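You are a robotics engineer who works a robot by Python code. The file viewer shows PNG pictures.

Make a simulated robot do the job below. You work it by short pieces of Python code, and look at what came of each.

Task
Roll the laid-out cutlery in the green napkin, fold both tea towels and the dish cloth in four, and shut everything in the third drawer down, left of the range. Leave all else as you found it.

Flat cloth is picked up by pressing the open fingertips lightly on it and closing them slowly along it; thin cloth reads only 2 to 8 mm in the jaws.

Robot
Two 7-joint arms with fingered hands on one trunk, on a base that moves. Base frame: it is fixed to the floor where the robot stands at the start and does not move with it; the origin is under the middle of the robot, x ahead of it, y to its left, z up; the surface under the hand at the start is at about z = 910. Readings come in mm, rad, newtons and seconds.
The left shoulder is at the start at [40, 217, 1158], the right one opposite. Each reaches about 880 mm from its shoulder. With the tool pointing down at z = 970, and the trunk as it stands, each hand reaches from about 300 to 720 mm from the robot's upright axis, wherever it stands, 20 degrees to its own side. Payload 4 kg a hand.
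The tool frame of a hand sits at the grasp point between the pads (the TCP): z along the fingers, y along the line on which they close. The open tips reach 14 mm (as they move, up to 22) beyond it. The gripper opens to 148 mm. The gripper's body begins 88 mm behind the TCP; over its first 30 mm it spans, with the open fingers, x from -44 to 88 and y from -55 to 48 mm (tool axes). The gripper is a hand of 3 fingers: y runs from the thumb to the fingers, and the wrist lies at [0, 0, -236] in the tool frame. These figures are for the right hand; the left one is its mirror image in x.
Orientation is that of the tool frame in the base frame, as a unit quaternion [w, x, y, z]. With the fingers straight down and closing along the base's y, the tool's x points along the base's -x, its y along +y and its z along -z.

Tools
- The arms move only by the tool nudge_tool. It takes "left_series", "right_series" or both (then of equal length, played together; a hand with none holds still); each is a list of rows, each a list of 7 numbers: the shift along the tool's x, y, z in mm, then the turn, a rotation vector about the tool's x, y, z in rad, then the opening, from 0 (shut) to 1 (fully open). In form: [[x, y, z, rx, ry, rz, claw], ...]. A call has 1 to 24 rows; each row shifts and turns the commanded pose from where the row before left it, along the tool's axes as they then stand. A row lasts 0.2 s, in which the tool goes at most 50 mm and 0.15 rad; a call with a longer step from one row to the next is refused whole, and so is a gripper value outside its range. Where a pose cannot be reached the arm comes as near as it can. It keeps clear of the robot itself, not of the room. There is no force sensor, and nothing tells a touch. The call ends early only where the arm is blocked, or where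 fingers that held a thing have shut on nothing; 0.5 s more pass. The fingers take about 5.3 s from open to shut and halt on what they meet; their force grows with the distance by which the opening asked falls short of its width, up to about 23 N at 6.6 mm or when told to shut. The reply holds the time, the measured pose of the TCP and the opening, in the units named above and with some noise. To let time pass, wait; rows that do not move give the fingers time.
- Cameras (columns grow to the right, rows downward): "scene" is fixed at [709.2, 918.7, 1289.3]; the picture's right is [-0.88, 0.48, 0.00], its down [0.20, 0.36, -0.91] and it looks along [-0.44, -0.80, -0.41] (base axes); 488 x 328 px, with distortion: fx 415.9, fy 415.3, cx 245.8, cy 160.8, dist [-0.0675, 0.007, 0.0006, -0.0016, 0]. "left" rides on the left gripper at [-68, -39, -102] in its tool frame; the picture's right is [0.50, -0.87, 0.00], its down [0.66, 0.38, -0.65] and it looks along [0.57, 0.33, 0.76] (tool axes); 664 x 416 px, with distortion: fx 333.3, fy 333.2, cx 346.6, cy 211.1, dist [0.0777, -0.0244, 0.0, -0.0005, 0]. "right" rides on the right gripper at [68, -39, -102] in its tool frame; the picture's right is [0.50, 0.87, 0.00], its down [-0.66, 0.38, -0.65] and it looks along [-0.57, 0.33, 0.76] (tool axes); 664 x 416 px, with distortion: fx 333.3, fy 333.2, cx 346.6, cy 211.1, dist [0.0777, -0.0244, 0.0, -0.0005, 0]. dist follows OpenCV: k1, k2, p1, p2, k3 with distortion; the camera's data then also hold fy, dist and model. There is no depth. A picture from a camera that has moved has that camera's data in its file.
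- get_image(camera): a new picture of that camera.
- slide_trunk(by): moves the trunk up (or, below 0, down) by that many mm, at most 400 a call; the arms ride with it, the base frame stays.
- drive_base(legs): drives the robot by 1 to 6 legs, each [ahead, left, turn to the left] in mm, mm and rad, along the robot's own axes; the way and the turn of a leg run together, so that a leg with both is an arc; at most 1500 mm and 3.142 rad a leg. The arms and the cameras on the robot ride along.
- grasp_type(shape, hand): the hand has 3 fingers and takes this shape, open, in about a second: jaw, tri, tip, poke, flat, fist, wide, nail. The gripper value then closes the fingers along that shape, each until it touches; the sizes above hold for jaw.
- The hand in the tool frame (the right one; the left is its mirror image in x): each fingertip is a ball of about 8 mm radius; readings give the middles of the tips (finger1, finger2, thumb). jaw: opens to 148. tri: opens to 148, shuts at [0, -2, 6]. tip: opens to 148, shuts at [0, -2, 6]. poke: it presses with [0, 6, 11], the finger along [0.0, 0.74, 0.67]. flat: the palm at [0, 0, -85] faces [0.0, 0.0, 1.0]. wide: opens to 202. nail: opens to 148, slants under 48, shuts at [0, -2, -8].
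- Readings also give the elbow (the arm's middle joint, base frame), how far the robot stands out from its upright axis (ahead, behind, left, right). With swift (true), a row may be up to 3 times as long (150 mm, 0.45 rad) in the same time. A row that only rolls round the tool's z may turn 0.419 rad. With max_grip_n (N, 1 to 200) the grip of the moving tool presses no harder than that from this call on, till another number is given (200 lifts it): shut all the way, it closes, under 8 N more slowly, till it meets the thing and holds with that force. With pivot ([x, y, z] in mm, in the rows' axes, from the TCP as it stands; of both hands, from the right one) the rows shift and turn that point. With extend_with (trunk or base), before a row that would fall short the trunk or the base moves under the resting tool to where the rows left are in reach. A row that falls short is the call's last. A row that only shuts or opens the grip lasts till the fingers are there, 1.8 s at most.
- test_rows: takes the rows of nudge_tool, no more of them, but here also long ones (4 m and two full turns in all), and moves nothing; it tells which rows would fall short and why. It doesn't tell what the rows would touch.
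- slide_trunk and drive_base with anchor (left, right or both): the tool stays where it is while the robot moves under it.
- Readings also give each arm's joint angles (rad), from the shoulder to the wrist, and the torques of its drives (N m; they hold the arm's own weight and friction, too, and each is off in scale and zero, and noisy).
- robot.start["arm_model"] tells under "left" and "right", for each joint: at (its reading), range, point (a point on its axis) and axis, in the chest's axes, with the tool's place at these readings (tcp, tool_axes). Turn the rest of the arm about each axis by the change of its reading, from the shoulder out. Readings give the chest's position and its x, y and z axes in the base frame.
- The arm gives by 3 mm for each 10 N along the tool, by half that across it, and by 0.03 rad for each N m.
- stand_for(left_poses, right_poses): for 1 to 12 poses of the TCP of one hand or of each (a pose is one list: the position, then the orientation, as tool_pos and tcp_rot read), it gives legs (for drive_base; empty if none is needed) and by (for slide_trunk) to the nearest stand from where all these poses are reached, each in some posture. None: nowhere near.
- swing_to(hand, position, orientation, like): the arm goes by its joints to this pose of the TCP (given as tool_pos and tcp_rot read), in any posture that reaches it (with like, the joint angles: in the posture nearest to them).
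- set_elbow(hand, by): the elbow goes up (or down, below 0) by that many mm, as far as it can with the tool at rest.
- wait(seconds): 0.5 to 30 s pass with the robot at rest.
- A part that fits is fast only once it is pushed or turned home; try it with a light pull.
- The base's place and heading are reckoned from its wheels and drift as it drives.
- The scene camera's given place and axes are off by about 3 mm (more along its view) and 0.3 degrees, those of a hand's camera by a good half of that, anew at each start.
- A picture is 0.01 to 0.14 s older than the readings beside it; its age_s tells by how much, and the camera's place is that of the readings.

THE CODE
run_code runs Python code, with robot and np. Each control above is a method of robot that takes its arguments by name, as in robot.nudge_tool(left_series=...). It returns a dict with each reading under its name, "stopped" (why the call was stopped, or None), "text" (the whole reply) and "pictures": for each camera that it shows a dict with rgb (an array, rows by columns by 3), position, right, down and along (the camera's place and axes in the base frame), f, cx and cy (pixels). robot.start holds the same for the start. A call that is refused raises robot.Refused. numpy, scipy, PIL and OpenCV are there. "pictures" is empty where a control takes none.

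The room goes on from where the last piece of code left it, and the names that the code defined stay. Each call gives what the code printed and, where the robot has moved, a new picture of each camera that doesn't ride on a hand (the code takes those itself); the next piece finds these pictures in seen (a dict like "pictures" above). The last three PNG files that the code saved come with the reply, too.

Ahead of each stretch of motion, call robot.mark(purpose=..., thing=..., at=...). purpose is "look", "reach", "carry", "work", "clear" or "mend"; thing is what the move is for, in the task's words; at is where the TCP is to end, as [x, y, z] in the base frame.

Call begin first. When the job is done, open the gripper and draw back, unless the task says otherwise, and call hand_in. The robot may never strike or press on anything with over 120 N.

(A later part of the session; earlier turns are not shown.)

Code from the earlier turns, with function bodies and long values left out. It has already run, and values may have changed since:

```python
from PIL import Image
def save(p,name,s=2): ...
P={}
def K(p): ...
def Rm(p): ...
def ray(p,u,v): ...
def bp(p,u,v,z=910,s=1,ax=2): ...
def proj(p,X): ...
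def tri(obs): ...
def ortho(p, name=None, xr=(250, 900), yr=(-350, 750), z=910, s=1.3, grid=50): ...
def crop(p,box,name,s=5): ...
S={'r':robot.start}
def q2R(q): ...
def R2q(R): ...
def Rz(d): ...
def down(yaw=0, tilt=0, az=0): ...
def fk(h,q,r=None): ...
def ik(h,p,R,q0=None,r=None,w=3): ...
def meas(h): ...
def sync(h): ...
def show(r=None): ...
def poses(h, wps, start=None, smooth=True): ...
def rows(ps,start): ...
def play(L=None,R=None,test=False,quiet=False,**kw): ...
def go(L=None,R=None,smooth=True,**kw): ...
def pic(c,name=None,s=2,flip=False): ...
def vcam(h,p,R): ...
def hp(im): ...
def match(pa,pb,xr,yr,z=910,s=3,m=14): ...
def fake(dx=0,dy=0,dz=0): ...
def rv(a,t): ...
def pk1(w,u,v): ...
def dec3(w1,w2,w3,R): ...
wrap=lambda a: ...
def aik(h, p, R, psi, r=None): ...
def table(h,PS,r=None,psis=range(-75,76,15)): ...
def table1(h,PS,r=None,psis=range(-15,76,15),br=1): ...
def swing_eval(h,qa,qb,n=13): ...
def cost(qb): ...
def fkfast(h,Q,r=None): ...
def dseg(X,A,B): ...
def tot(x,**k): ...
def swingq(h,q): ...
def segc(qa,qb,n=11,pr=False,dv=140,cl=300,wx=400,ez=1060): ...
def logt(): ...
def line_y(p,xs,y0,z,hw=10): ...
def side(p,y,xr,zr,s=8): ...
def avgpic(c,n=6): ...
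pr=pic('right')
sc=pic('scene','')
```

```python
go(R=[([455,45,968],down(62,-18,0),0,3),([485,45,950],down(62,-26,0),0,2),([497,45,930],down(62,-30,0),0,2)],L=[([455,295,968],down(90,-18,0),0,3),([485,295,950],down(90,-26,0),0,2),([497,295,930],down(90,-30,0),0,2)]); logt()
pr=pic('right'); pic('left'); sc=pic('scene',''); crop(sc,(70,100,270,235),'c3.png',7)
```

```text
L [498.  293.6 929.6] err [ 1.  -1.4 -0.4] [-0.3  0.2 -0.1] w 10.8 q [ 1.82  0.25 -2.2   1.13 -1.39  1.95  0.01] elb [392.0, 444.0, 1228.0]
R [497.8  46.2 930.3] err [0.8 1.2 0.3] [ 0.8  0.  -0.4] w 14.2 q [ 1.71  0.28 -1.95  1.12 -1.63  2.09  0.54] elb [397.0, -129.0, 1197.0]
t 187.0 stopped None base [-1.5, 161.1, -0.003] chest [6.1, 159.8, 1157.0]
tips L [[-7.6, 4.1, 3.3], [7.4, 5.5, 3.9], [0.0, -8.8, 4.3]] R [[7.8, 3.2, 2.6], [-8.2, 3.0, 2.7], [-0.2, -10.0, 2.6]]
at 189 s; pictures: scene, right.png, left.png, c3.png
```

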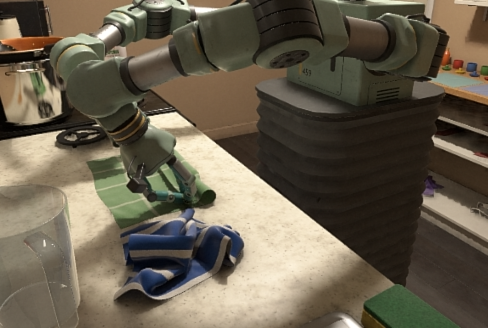

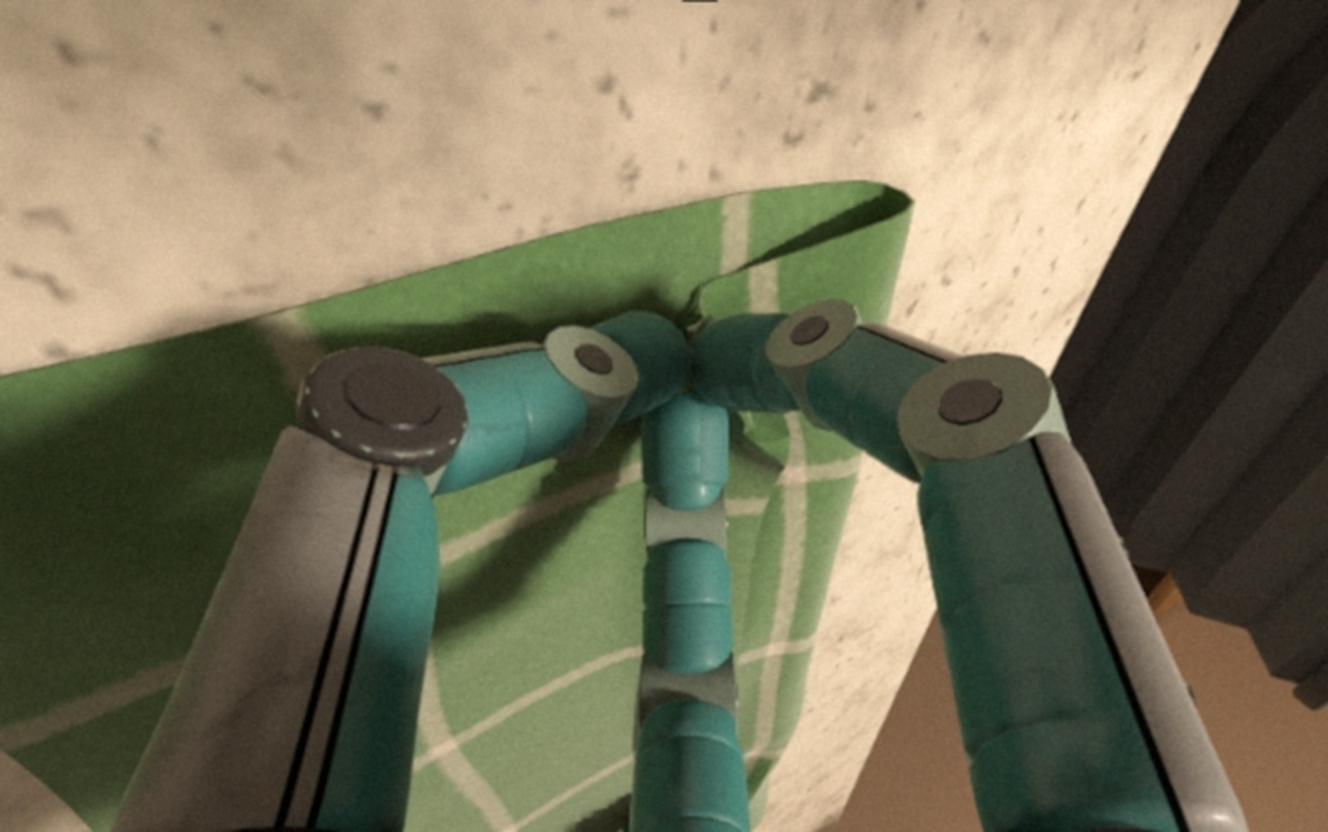

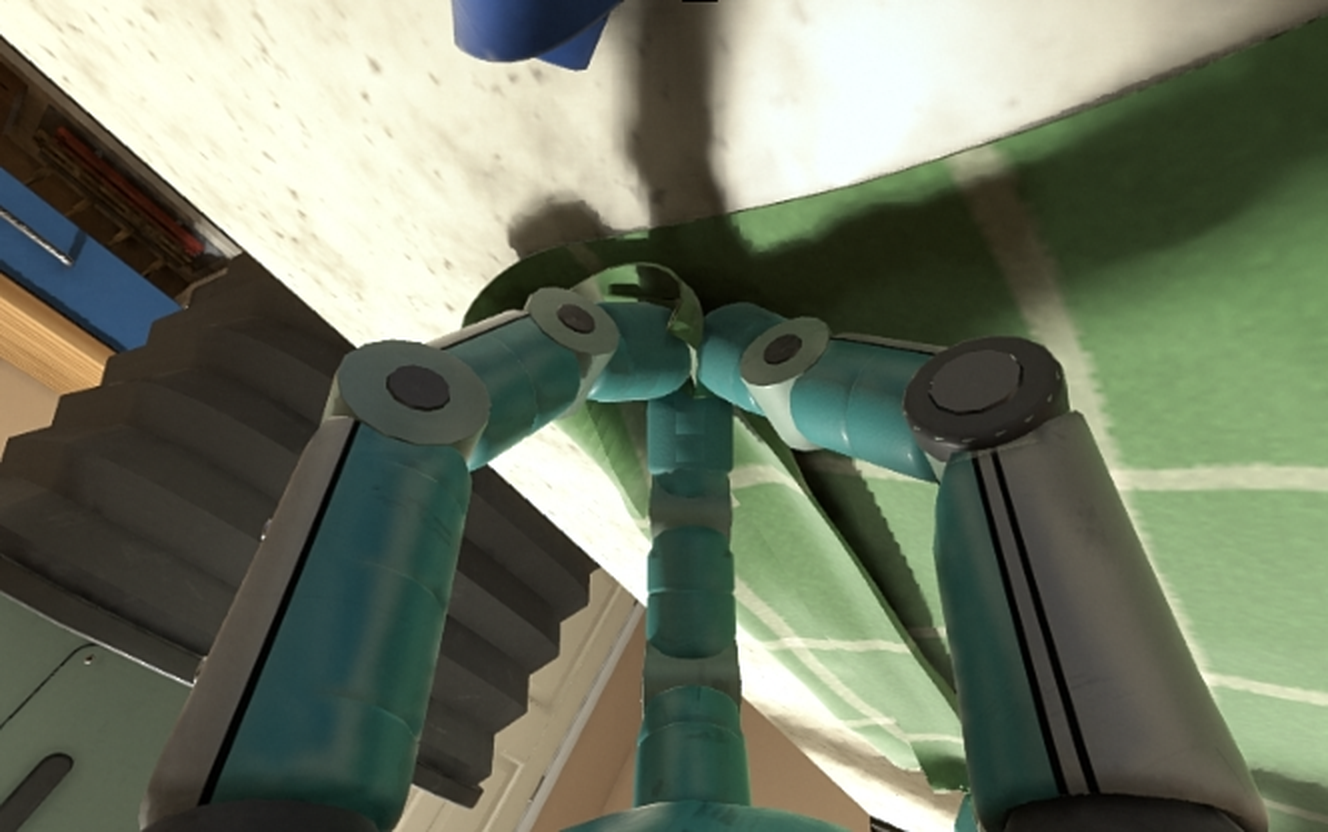

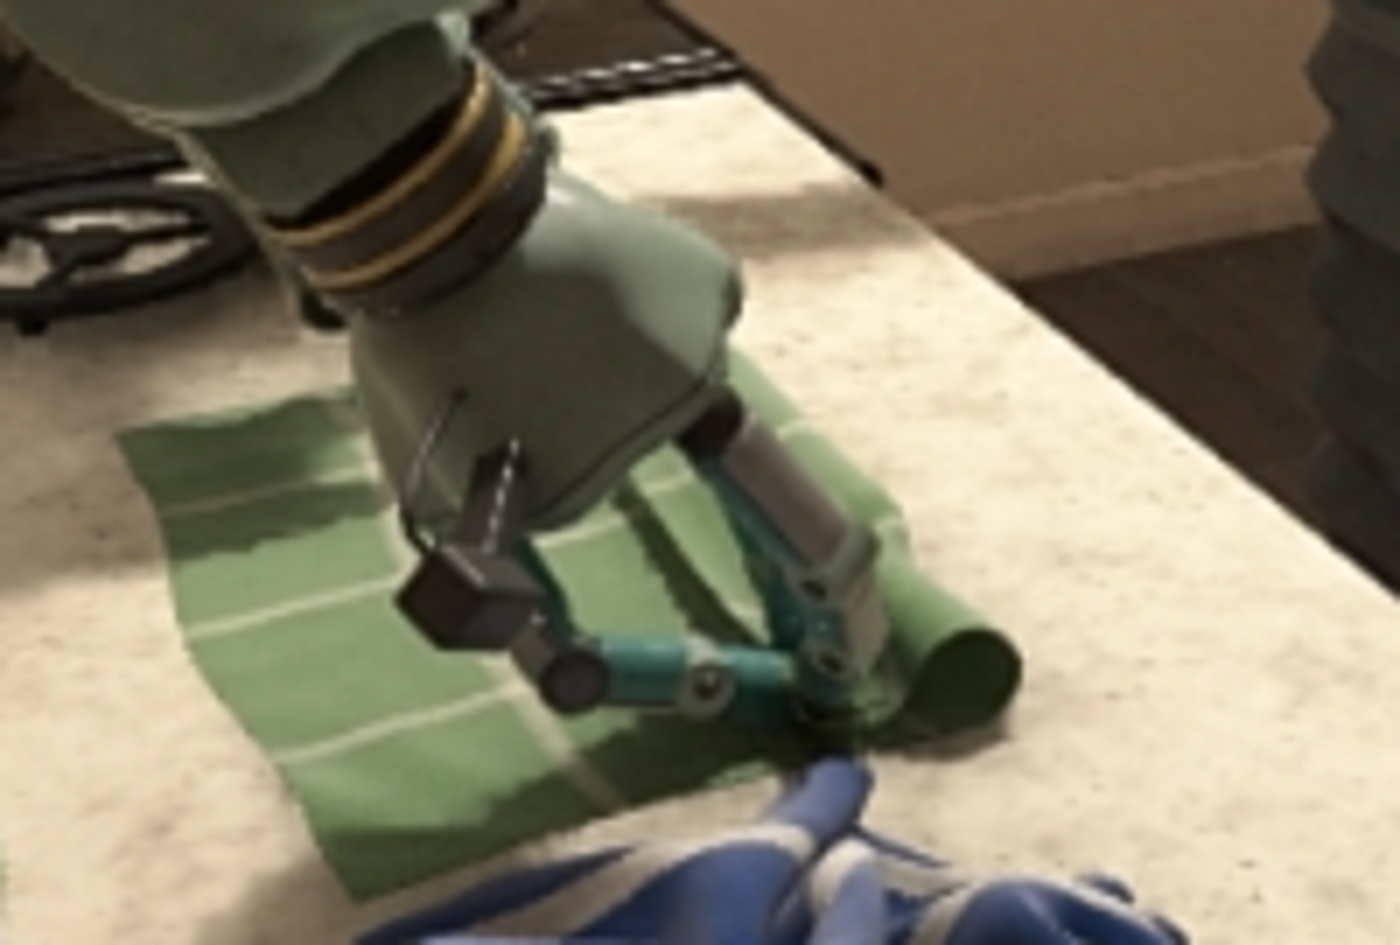

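```python
robot.mark(purpose='clear',thing='green napkin',at=[470,85,985])
go(R=[([498,45,933],None,.12,1),([500,45,940],None,.2,2),([495,55,972],down(72,-18,0),.3,3),([462,90,985],down(90,0,0),.5,6)],L=[([498,295,933],None,.12,1),([500,295,940],None,.2,2),([495,285,972],down(90,-18,0),.3,3),([462,240,985],down(90,0,0),.5,6)]); logt()
pr=pic('right'); pic('left'); sc=pic('scene',''); crop(sc,(70,100,270,235),'c3.png',7)
```

```text
L [463.  239.  984.4] err [ 1.  -1.  -0.6] [-0.2  0.  -0.2] w 73.7 q [ 2.05  0.38 -2.02  1.83 -1.61  1.45  0.87] elb [356.0, 486.0, 1306.0]
R [462.6  89.8 985.2] err [ 0.6 -0.2  0.2] [ 0.5  0.2 -0.4] w 73.2 q [ 1.86  0.41 -1.76  1.82 -1.85  1.72  0.85] elb [372.0, -177.0, 1252.0]
t 192.5 stopped None base [-1.5, 161.1, -0.003] chest [5.1, 159.6, 1157.0]
tips L [[-39.5, 21.7, 5.6], [38.9, 21.3, 5.7], [-0.9, -45.5, 6.2]] R [[38.8, 21.9, 6.3], [-38.7, 23.3, 6.7], [0.3, -45.2, 5.9]]
at 192 s; pictures: scene, right.png, left.png, c3.png
```

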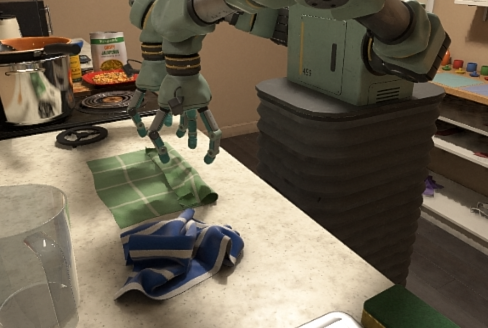

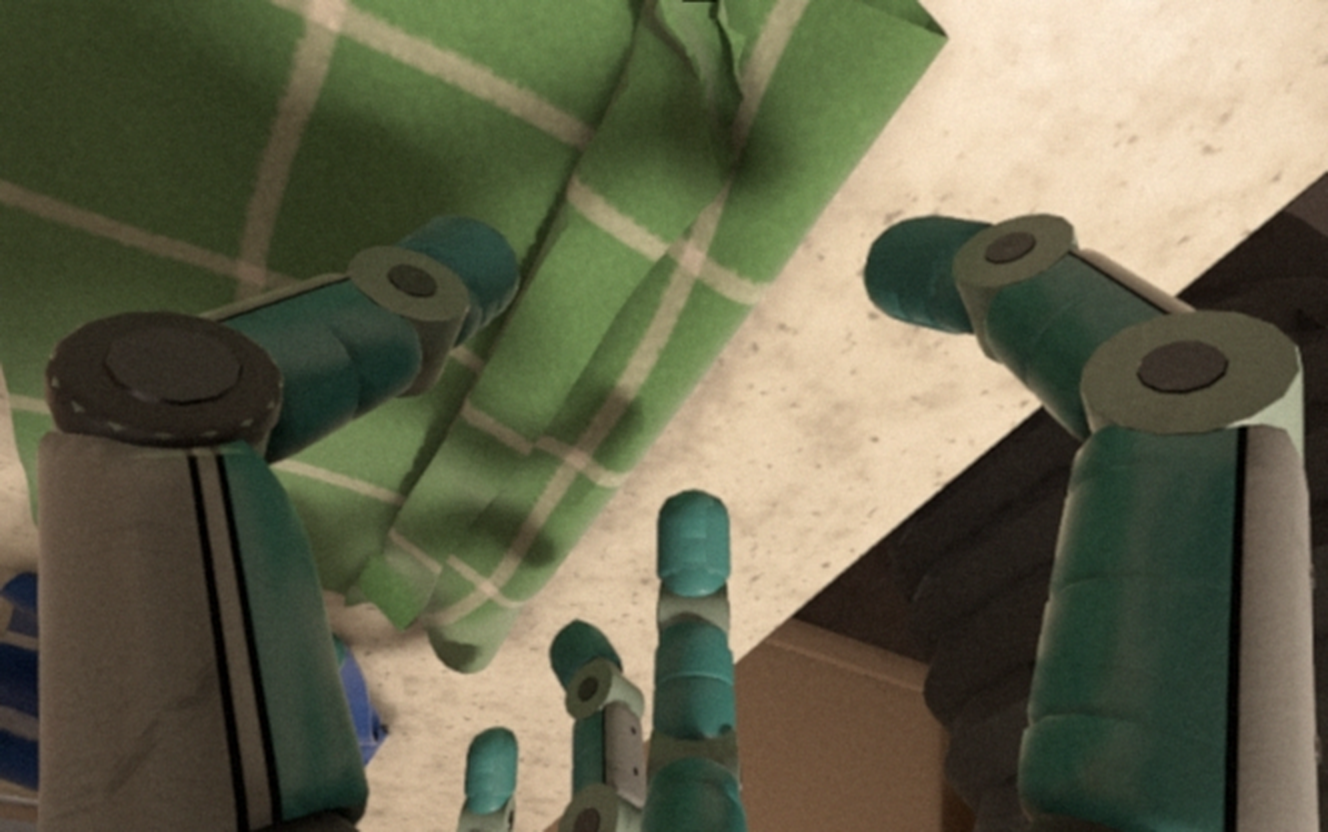

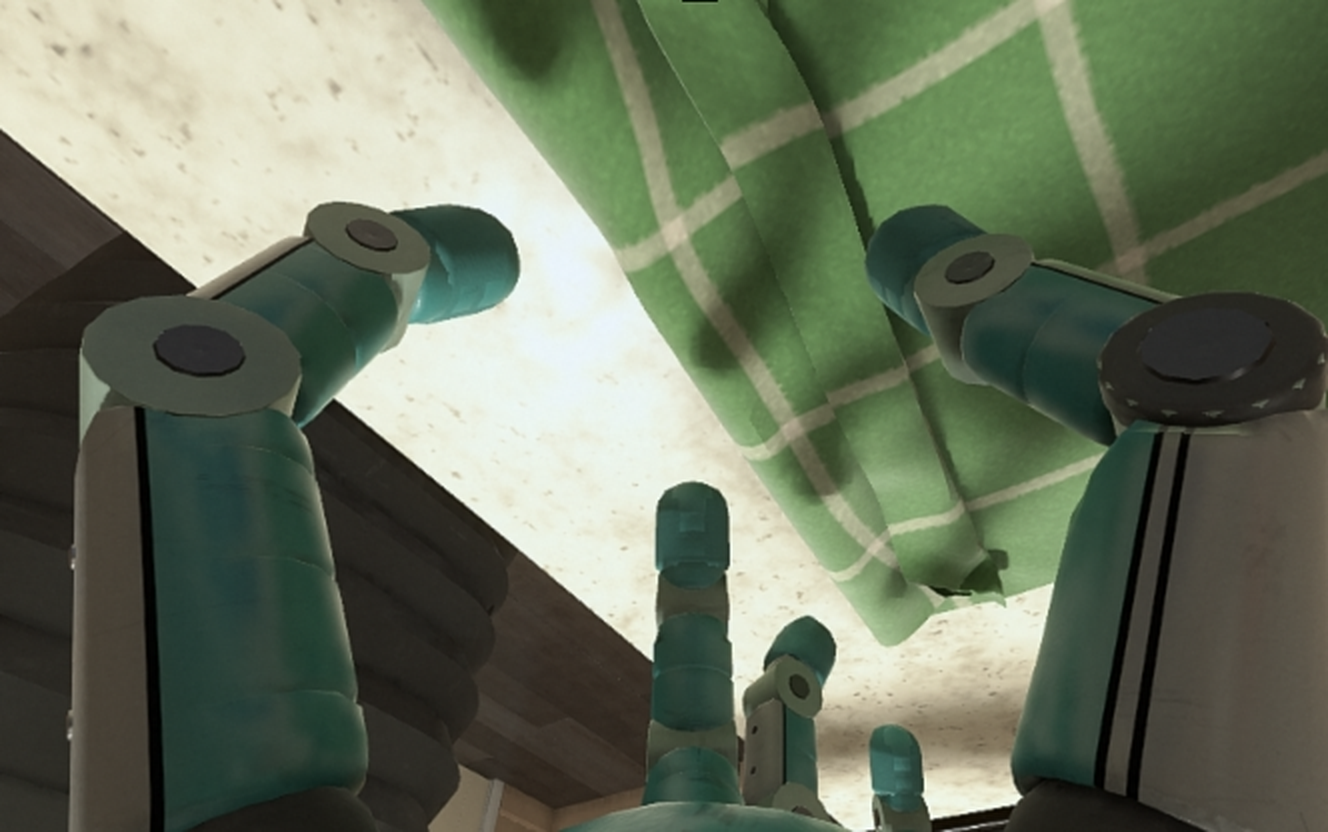

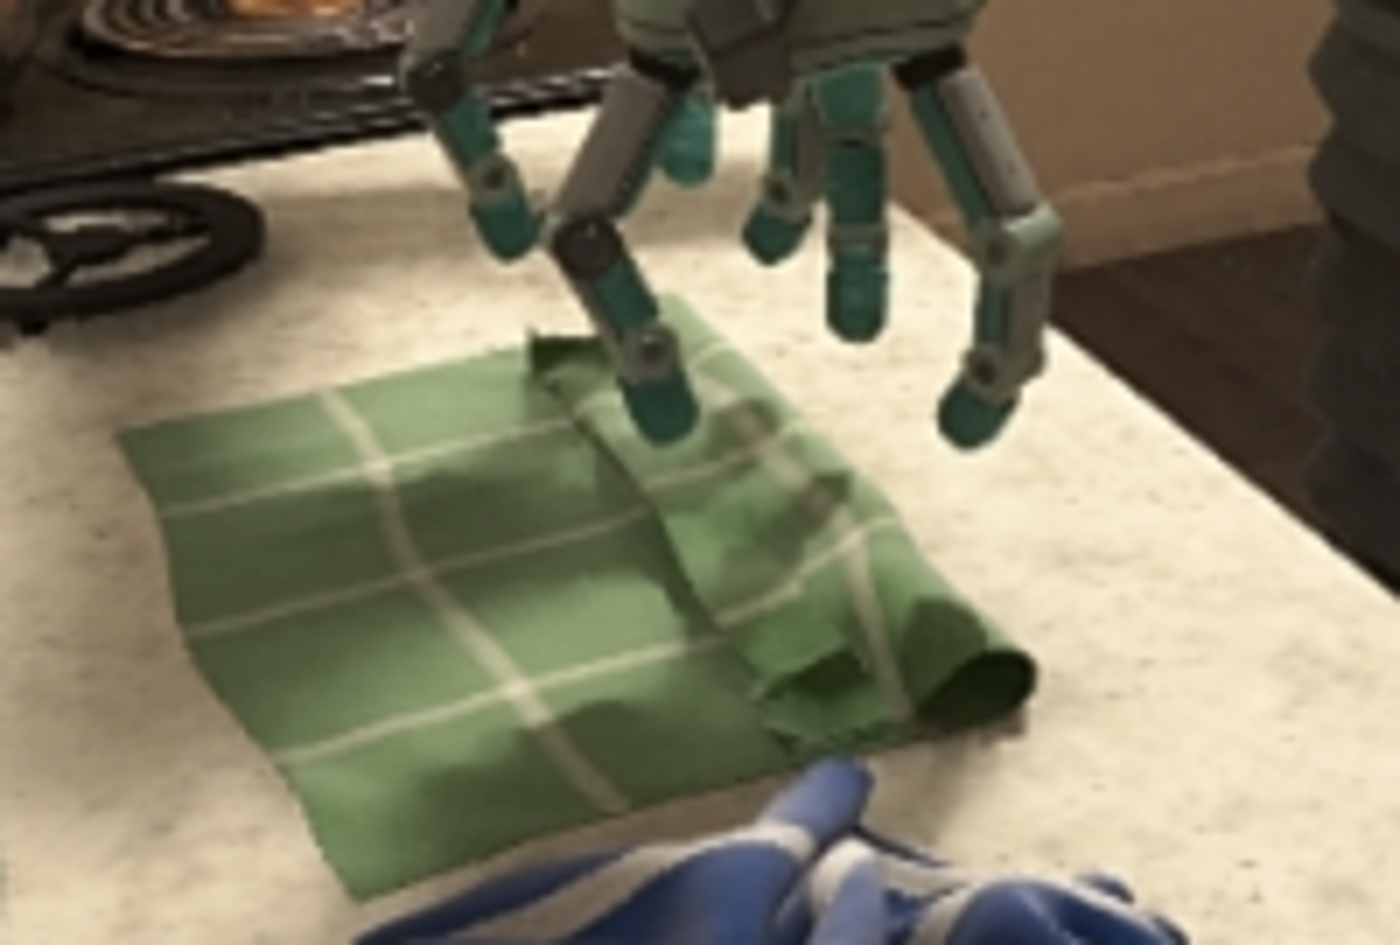

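```python
pr,pl=P['right'],P['left']
ortho(pr,'o1.png',xr=(380,640),yr=(-20,340),s=3.5,grid=20,z=920); ortho(pl,'o2.png',xr=(380,640),yr=(-20,340),s=3.5,grid=20,z=920)
for a,b in [((688,262),(878,548)),((577,458),(793,427)),((488,590),(675,228)),((574,186),(963,510)),((466,405),(903,371)),((392,534),(817,112)),((760,292),(838,577)),((622,480),(750,455)),((522,602),(625,262)),((252,278),(1093,458))]:
    print(tri([(pr,*a,2),(pl,*b,2)]))
ortho(sc,'o3.png',xr=(380,640),yr=(-20,340),s=3.5,grid=20,z=913)
```

```text
(array([461.02,  96.01, 925.28]), [0.5, 0.5])
(array([459.77, 172.58, 930.62]), [0.8, 0.8])
(array([462.8 , 249.01, 935.83]), [1.0, 1.0])
(array([494.52,  94.78, 919.71]), [0.3, 0.3])
(array([496.71, 172.81, 926.05]), [0.1, 0.1])
(array([502.08, 251.46, 922.84]), [1.0, 1.0])
(array([441.87,  91.99, 929.62]), [1.2, 1.2])
(array([443.88, 171.34, 933.92]), [0.9, 0.9])
(array([448.68, 248.27, 937.31]), [0.4, 0.4])
(array([540.57, 135.16, 950.77]), [7.7, 7.7])
at 192 s; pictures: o1.png, o2.png, o3.png
```

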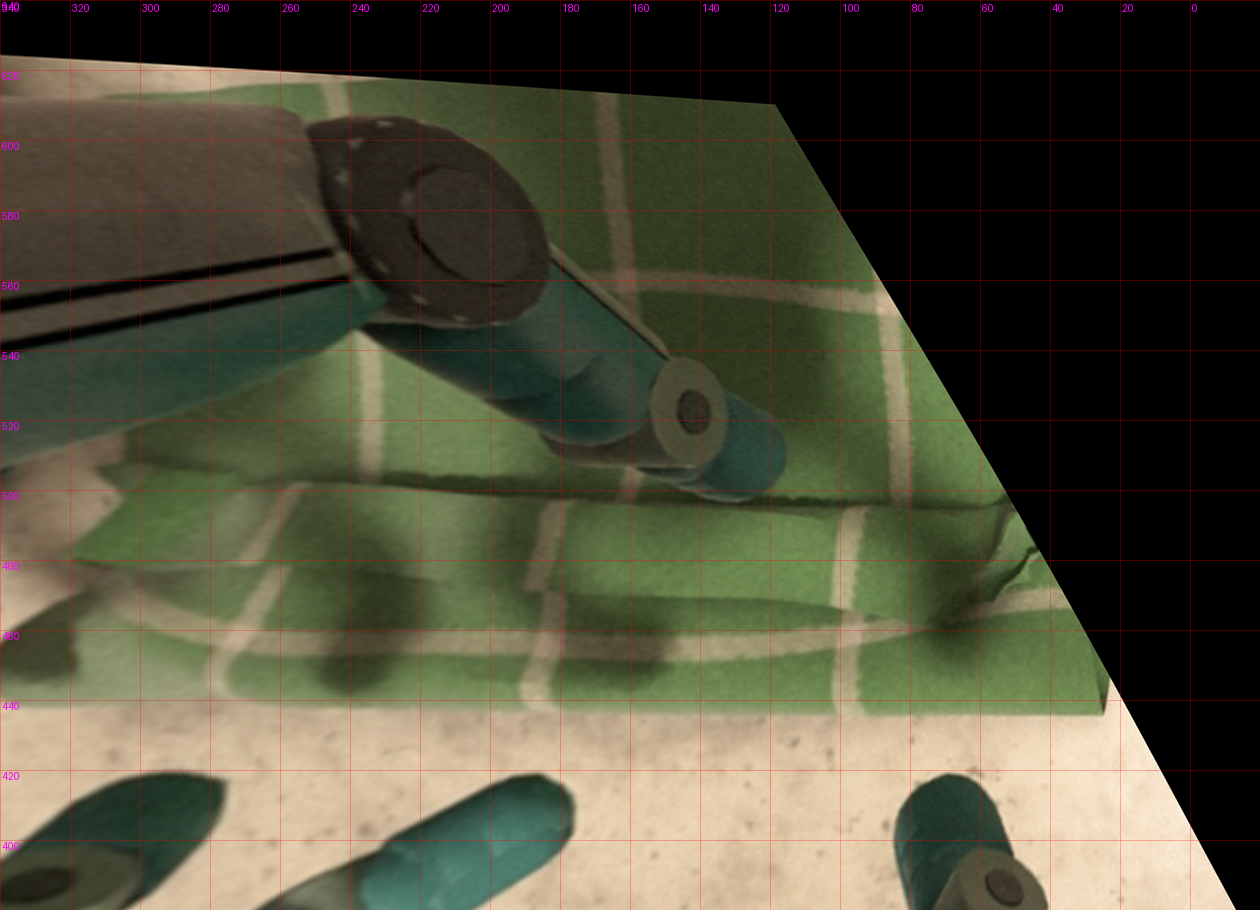

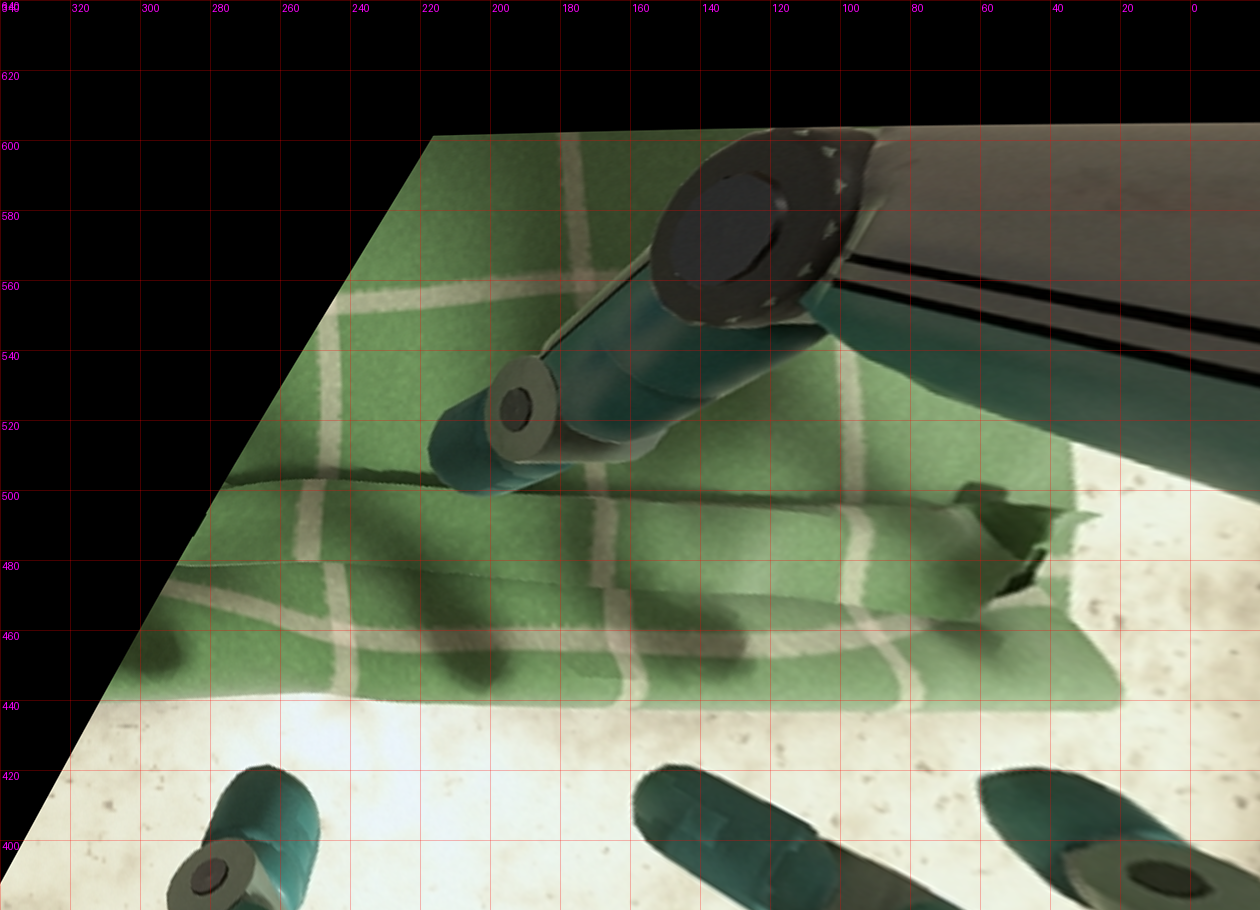

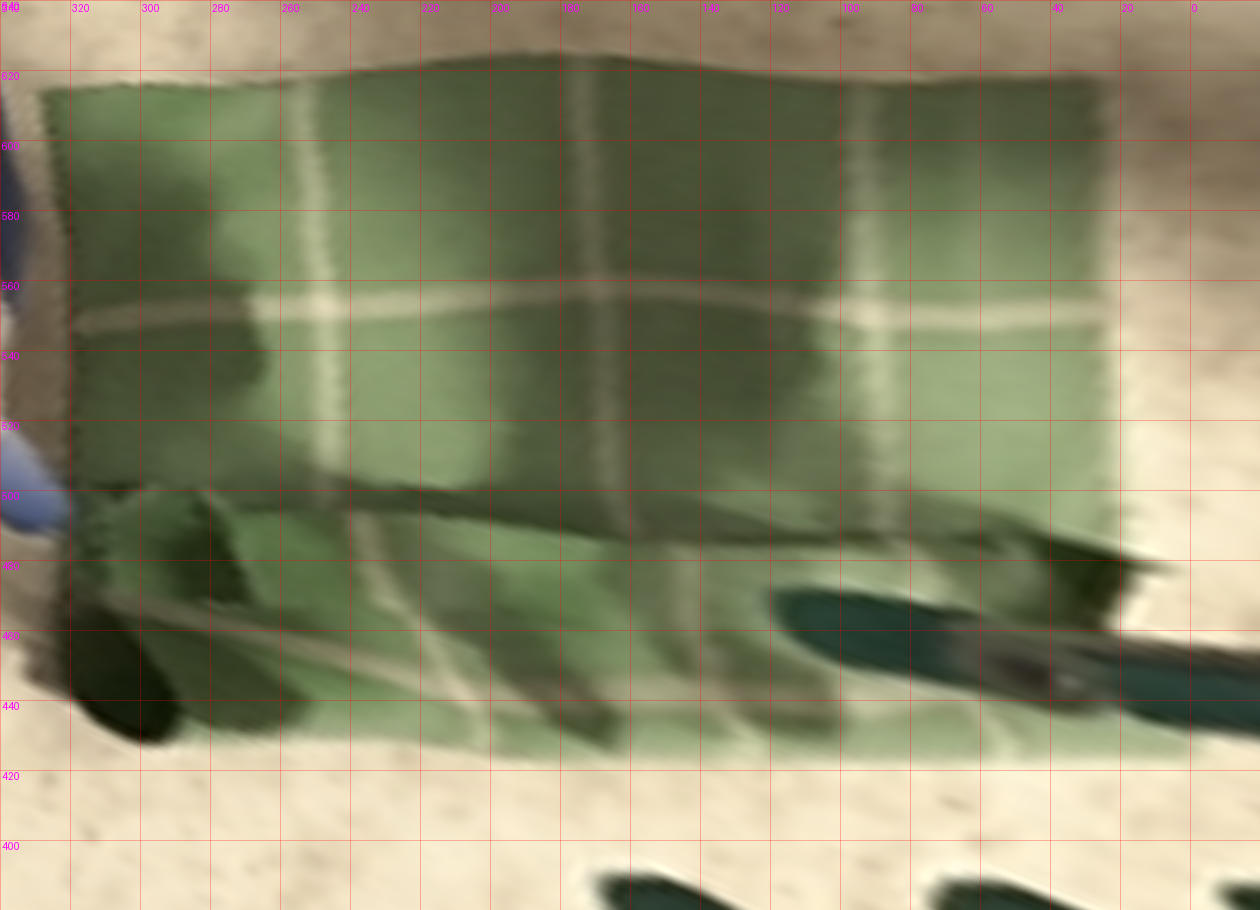

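```python
def op(r): return (r-8)*2/148
def both(w,yl=234,yr=98,dxl=0,dxr=0):
    # w: (x,z,tilt,claw,n)
    return dict(L=[([x+dxl,yl,z],down(90,t,0),c,n) for x,z,t,c,n in w],R=[([x+dxr,yr,z],down(90,t,0),c,n) for x,z,t,c,n in w])
w=[(453,928,0,.49,3),(475,928,0,.2,4),(470,944,-43,.2,8),(495,965,-35,.3,3),(480,965,25,.45,6)]
r=go(**both(w),test=True)
w=[(453,928,0,.49,3),(475,928,0,.2,4),(450,944,-52,.2,10),(480,965,-40,.3,3),(480,935,35,.45,4)]
r=go(**both(w),test=True)
```

```text
left rows 24 max step 27.5 0.175
right rows 24 max step 27.6 0.175
every row is in reach
left fingertips at the last pose, as now bent (base frame): [[463.0, 273.0, 950.0], [463.0, 195.0, 950.0], [524.0, 234.0, 978.0]]
right fingertips at the last pose, as now bent (base frame): [[463.0, 59.0, 951.0], [462.0, 137.0, 951.0], [524.0, 97.0, 979.0]]
left rows 24 max step 27.5 0.327
right rows 24 max step 27.6 0.327
every row is in reach
left fingertips at the last pose, as now bent (base frame): [[466.0, 273.0, 917.0], [466.0, 195.0, 917.0], [521.0, 234.0, 955.0]]
right fingertips at the last pose, as now bent (base frame): [[465.0, 59.0, 918.0], [465.0, 137.0, 917.0], [521.0, 98.0, 956.0]]
at 192 s; pictures: scene
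```

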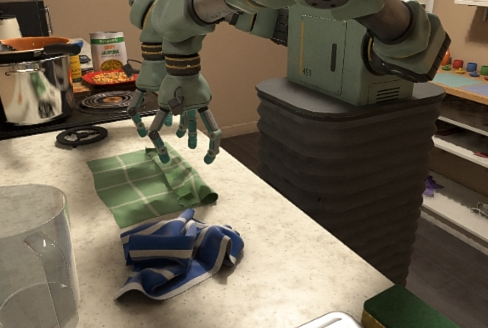

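```python
import inspect
pic('left'); pic('right'); pic('scene')
show()
```

```text
L [463.  239.  984.4] err [ 1.  -1.  -0.6] [-0.2  0.  -0.2] w 73.7 q [ 2.05  0.38 -2.02  1.83 -1.61  1.45  0.87] elb [356.0, 486.0, 1306.0]
R [462.6  89.8 985.2] err [ 0.6 -0.2  0.2] [ 0.5  0.2 -0.4] w 73.2 q [ 1.86  0.41 -1.76  1.82 -1.85  1.72  0.85] elb [372.0, -177.0, 1252.0]
t 192.5 stopped None base [-1.5, 161.1, -0.003] chest [5.1, 159.6, 1157.0]
at 192 s; pictures: left.png, right.png, scene.png
```

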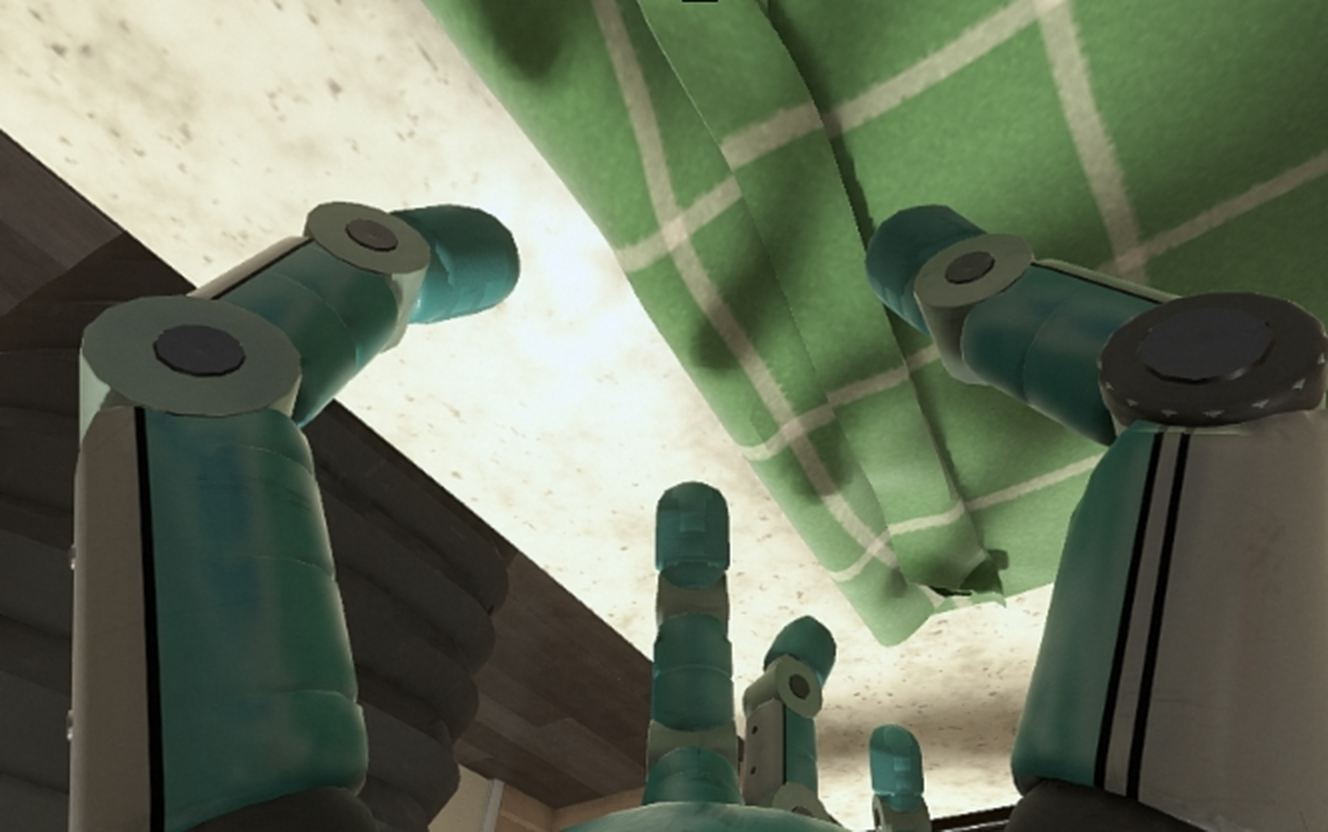

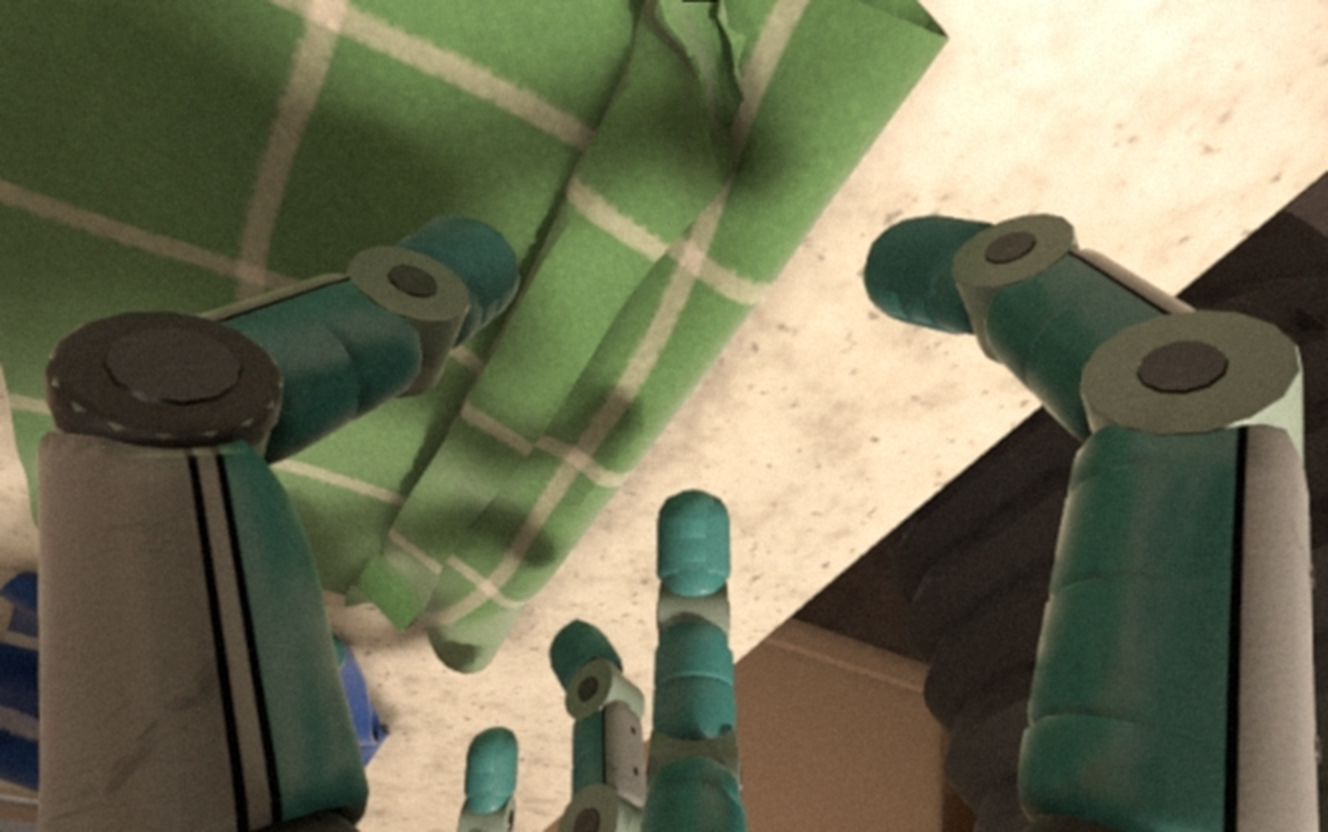

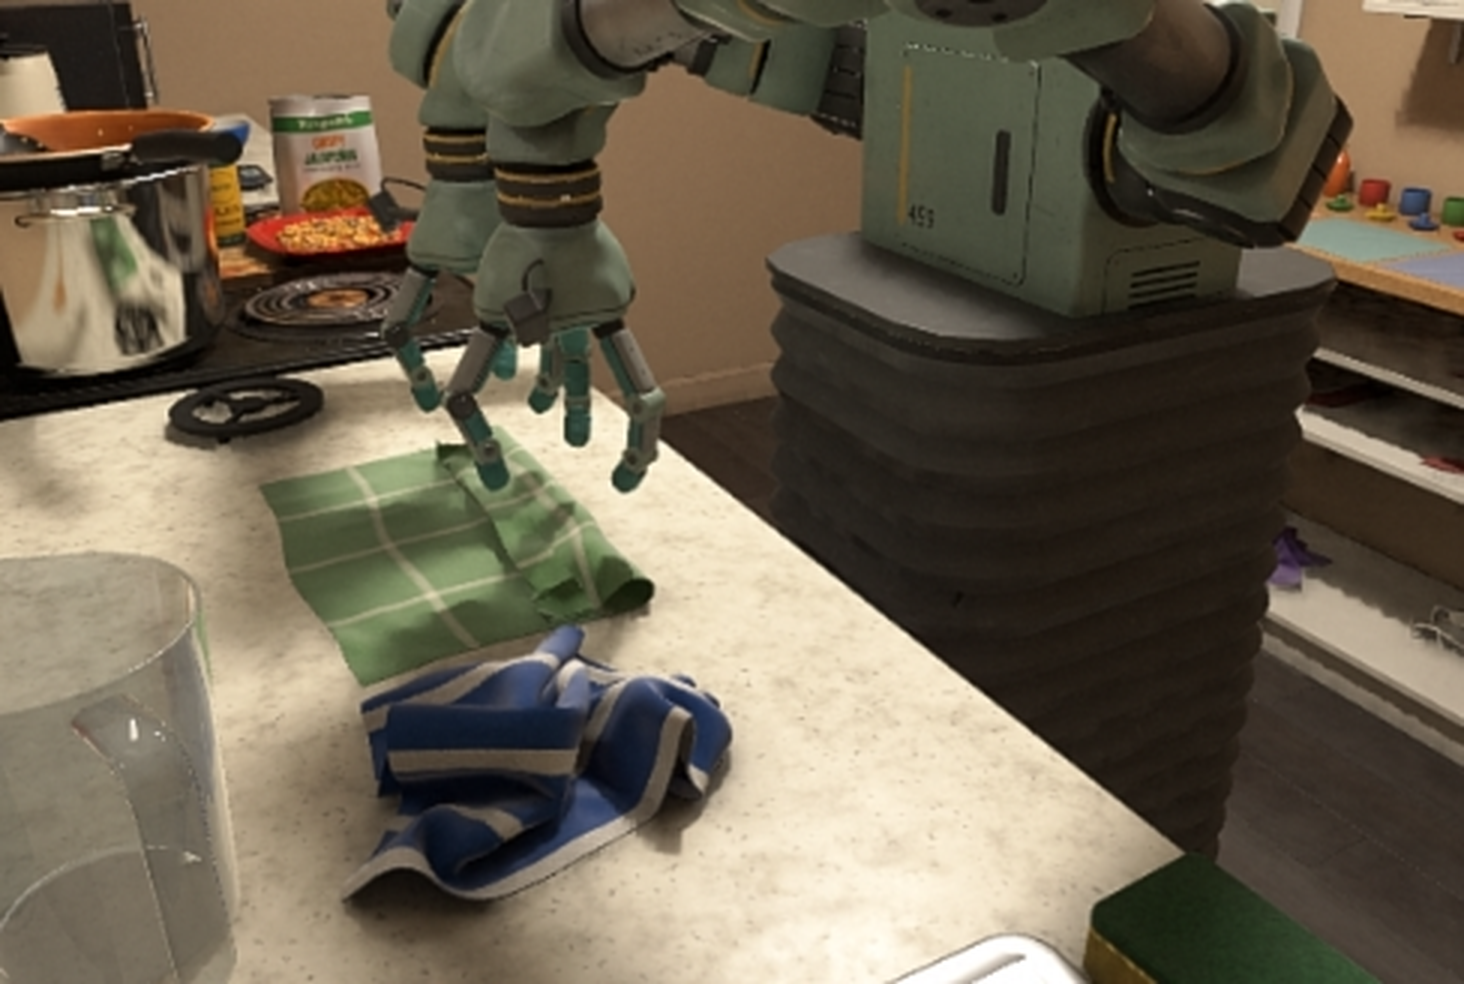

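```python
robot.mark(purpose='reach',thing='green napkin with the cutlery',at=[453,234,928])
go(**both([(453,928,0,.49,4)],dxr=-4))
robot.mark(purpose='work',thing='green napkin with the cutlery',at=[470,234,928])
cl=[.45,.41,.37,.33,.29,.25]
w=[(453+74*(.49-c),928,0,c,1) for c in cl]
go(**both(w,dxr=-4),max_grip_n=10)
pic('left'); pic('right')
```

```text
L [453.4 233.3 927.2] err [ 0.4 -0.7 -0.8] [-0.1  0.1 -0.2] w 72.2 q [ 1.94  0.36 -2.05  1.88 -1.71  1.36  1.  ] elb [371.0, 480.0, 1272.0]
R [449.   98.7 928.3] err [0.  0.7 0.3] [ 0.5  0.3 -0.5] w 71.8 q [ 1.76  0.4  -1.79  1.88 -1.94  1.64  0.97] elb [383.0, -171.0, 1216.0]
t 193.8 stopped None base [-1.5, 161.1, -0.003] chest [5.2, 159.6, 1157.0]
L [471.3 233.5 927.4] err [ 0.54 -0.5  -0.6 ] [-0.1  0.1 -0.2] w 29.3 q [ 1.93  0.35 -2.06  1.81 -1.69  1.37  0.93] elb [374.0, 477.0, 1269.0]
R [467.1  97.9 928.4] err [ 0.34 -0.1   0.4 ] [ 0.5  0.3 -0.5] w 31.7 q [ 1.76  0.39 -1.8   1.81 -1.93  1.64  0.9 ] elb [384.0, -168.0, 1216.0]
t 195.6 stopped None base [-1.5, 161.1, -0.003] chest [5.1, 159.6, 1157.0]
at 196 s; pictures: scene, left.png, right.png
```

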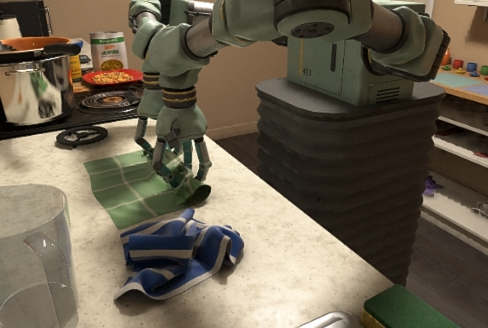

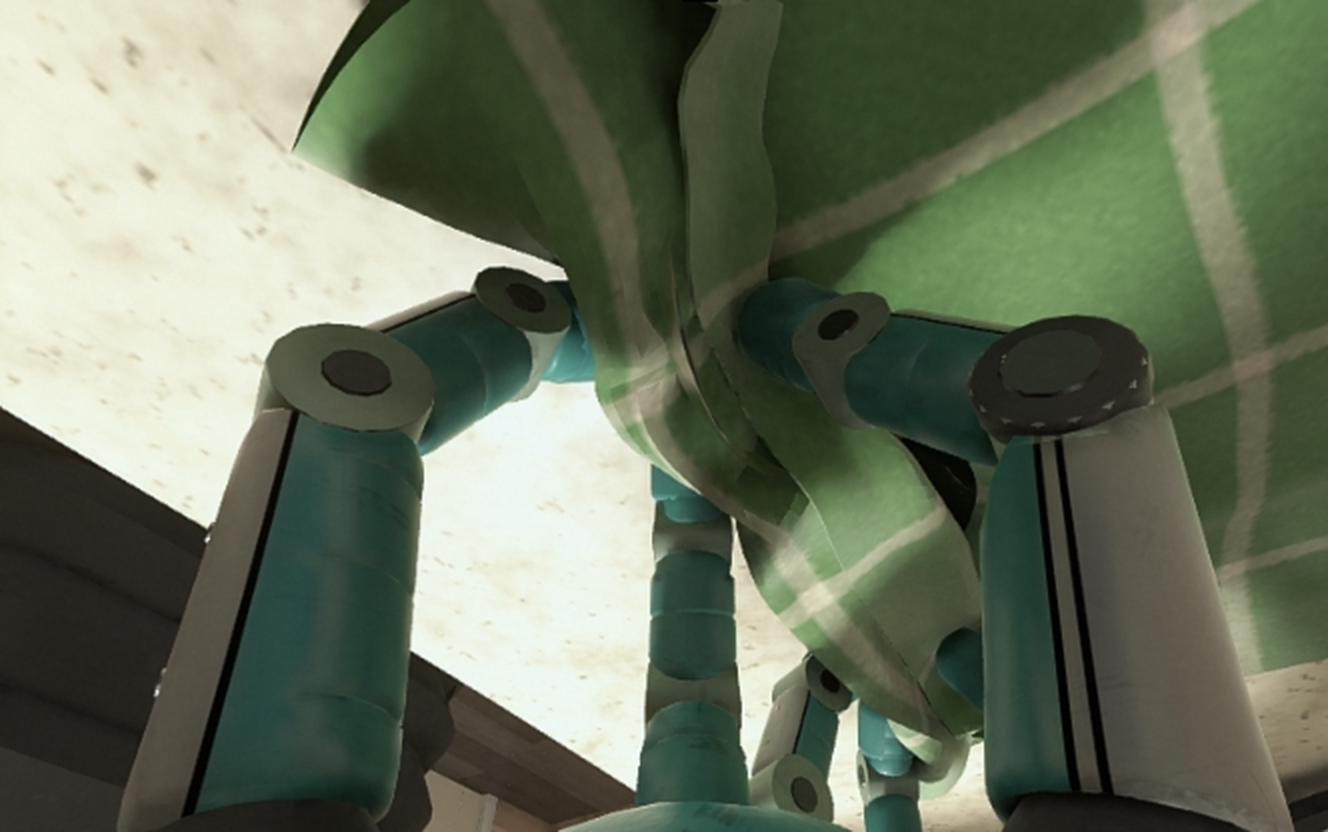

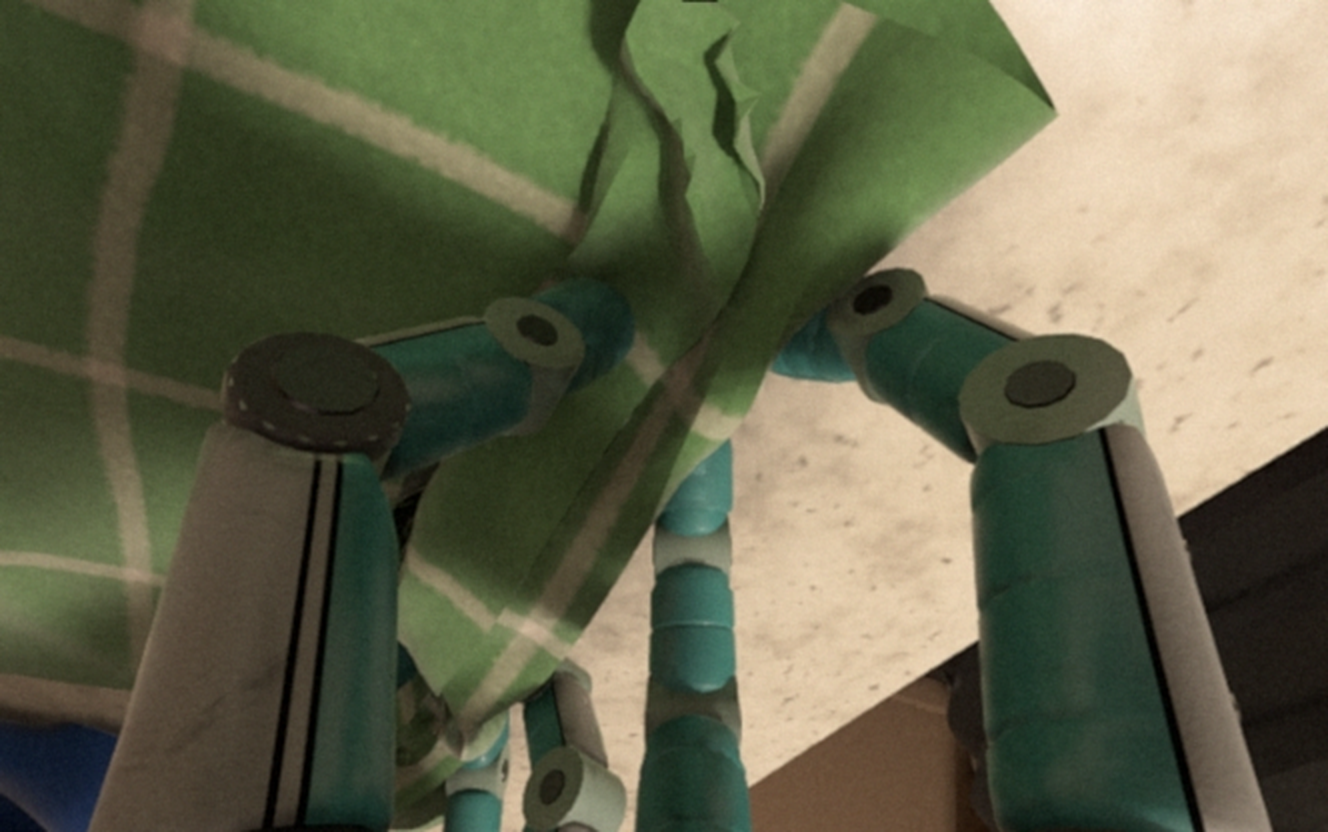

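```python
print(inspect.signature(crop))
pl=avgpic('left') if False else P['left']; pr=P['right']
def enh(p,box,name,s=6,g=0.55):
    a=np.asarray(p['rgb']).astype(float)[box[1]:box[3],box[0]:box[2]]/255
    a=(a**g*255).clip(0,255).astype(np.uint8)
    Image.fromarray(a).resize((a.shape[1]*s,a.shape[0]*s),Image.BICUBIC).save(name)
enh(pl,(350,150,550,400),'a.png',4)
enh(pr,(150,150,350,400),'b.png',4)
p=pic('scene','')
enh(p,(80,120,240,240),'c.png',8,0.8)
r=S['r']
for k in r:
    if 'tip' in k or 'finger' in k or 'thumb' in k: print(k,r[k])
```

```text
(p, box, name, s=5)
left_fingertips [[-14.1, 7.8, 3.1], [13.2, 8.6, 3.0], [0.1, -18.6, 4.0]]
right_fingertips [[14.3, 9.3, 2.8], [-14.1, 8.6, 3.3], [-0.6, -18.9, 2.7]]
at 196 s; pictures: a.png, b.png, c.png
```

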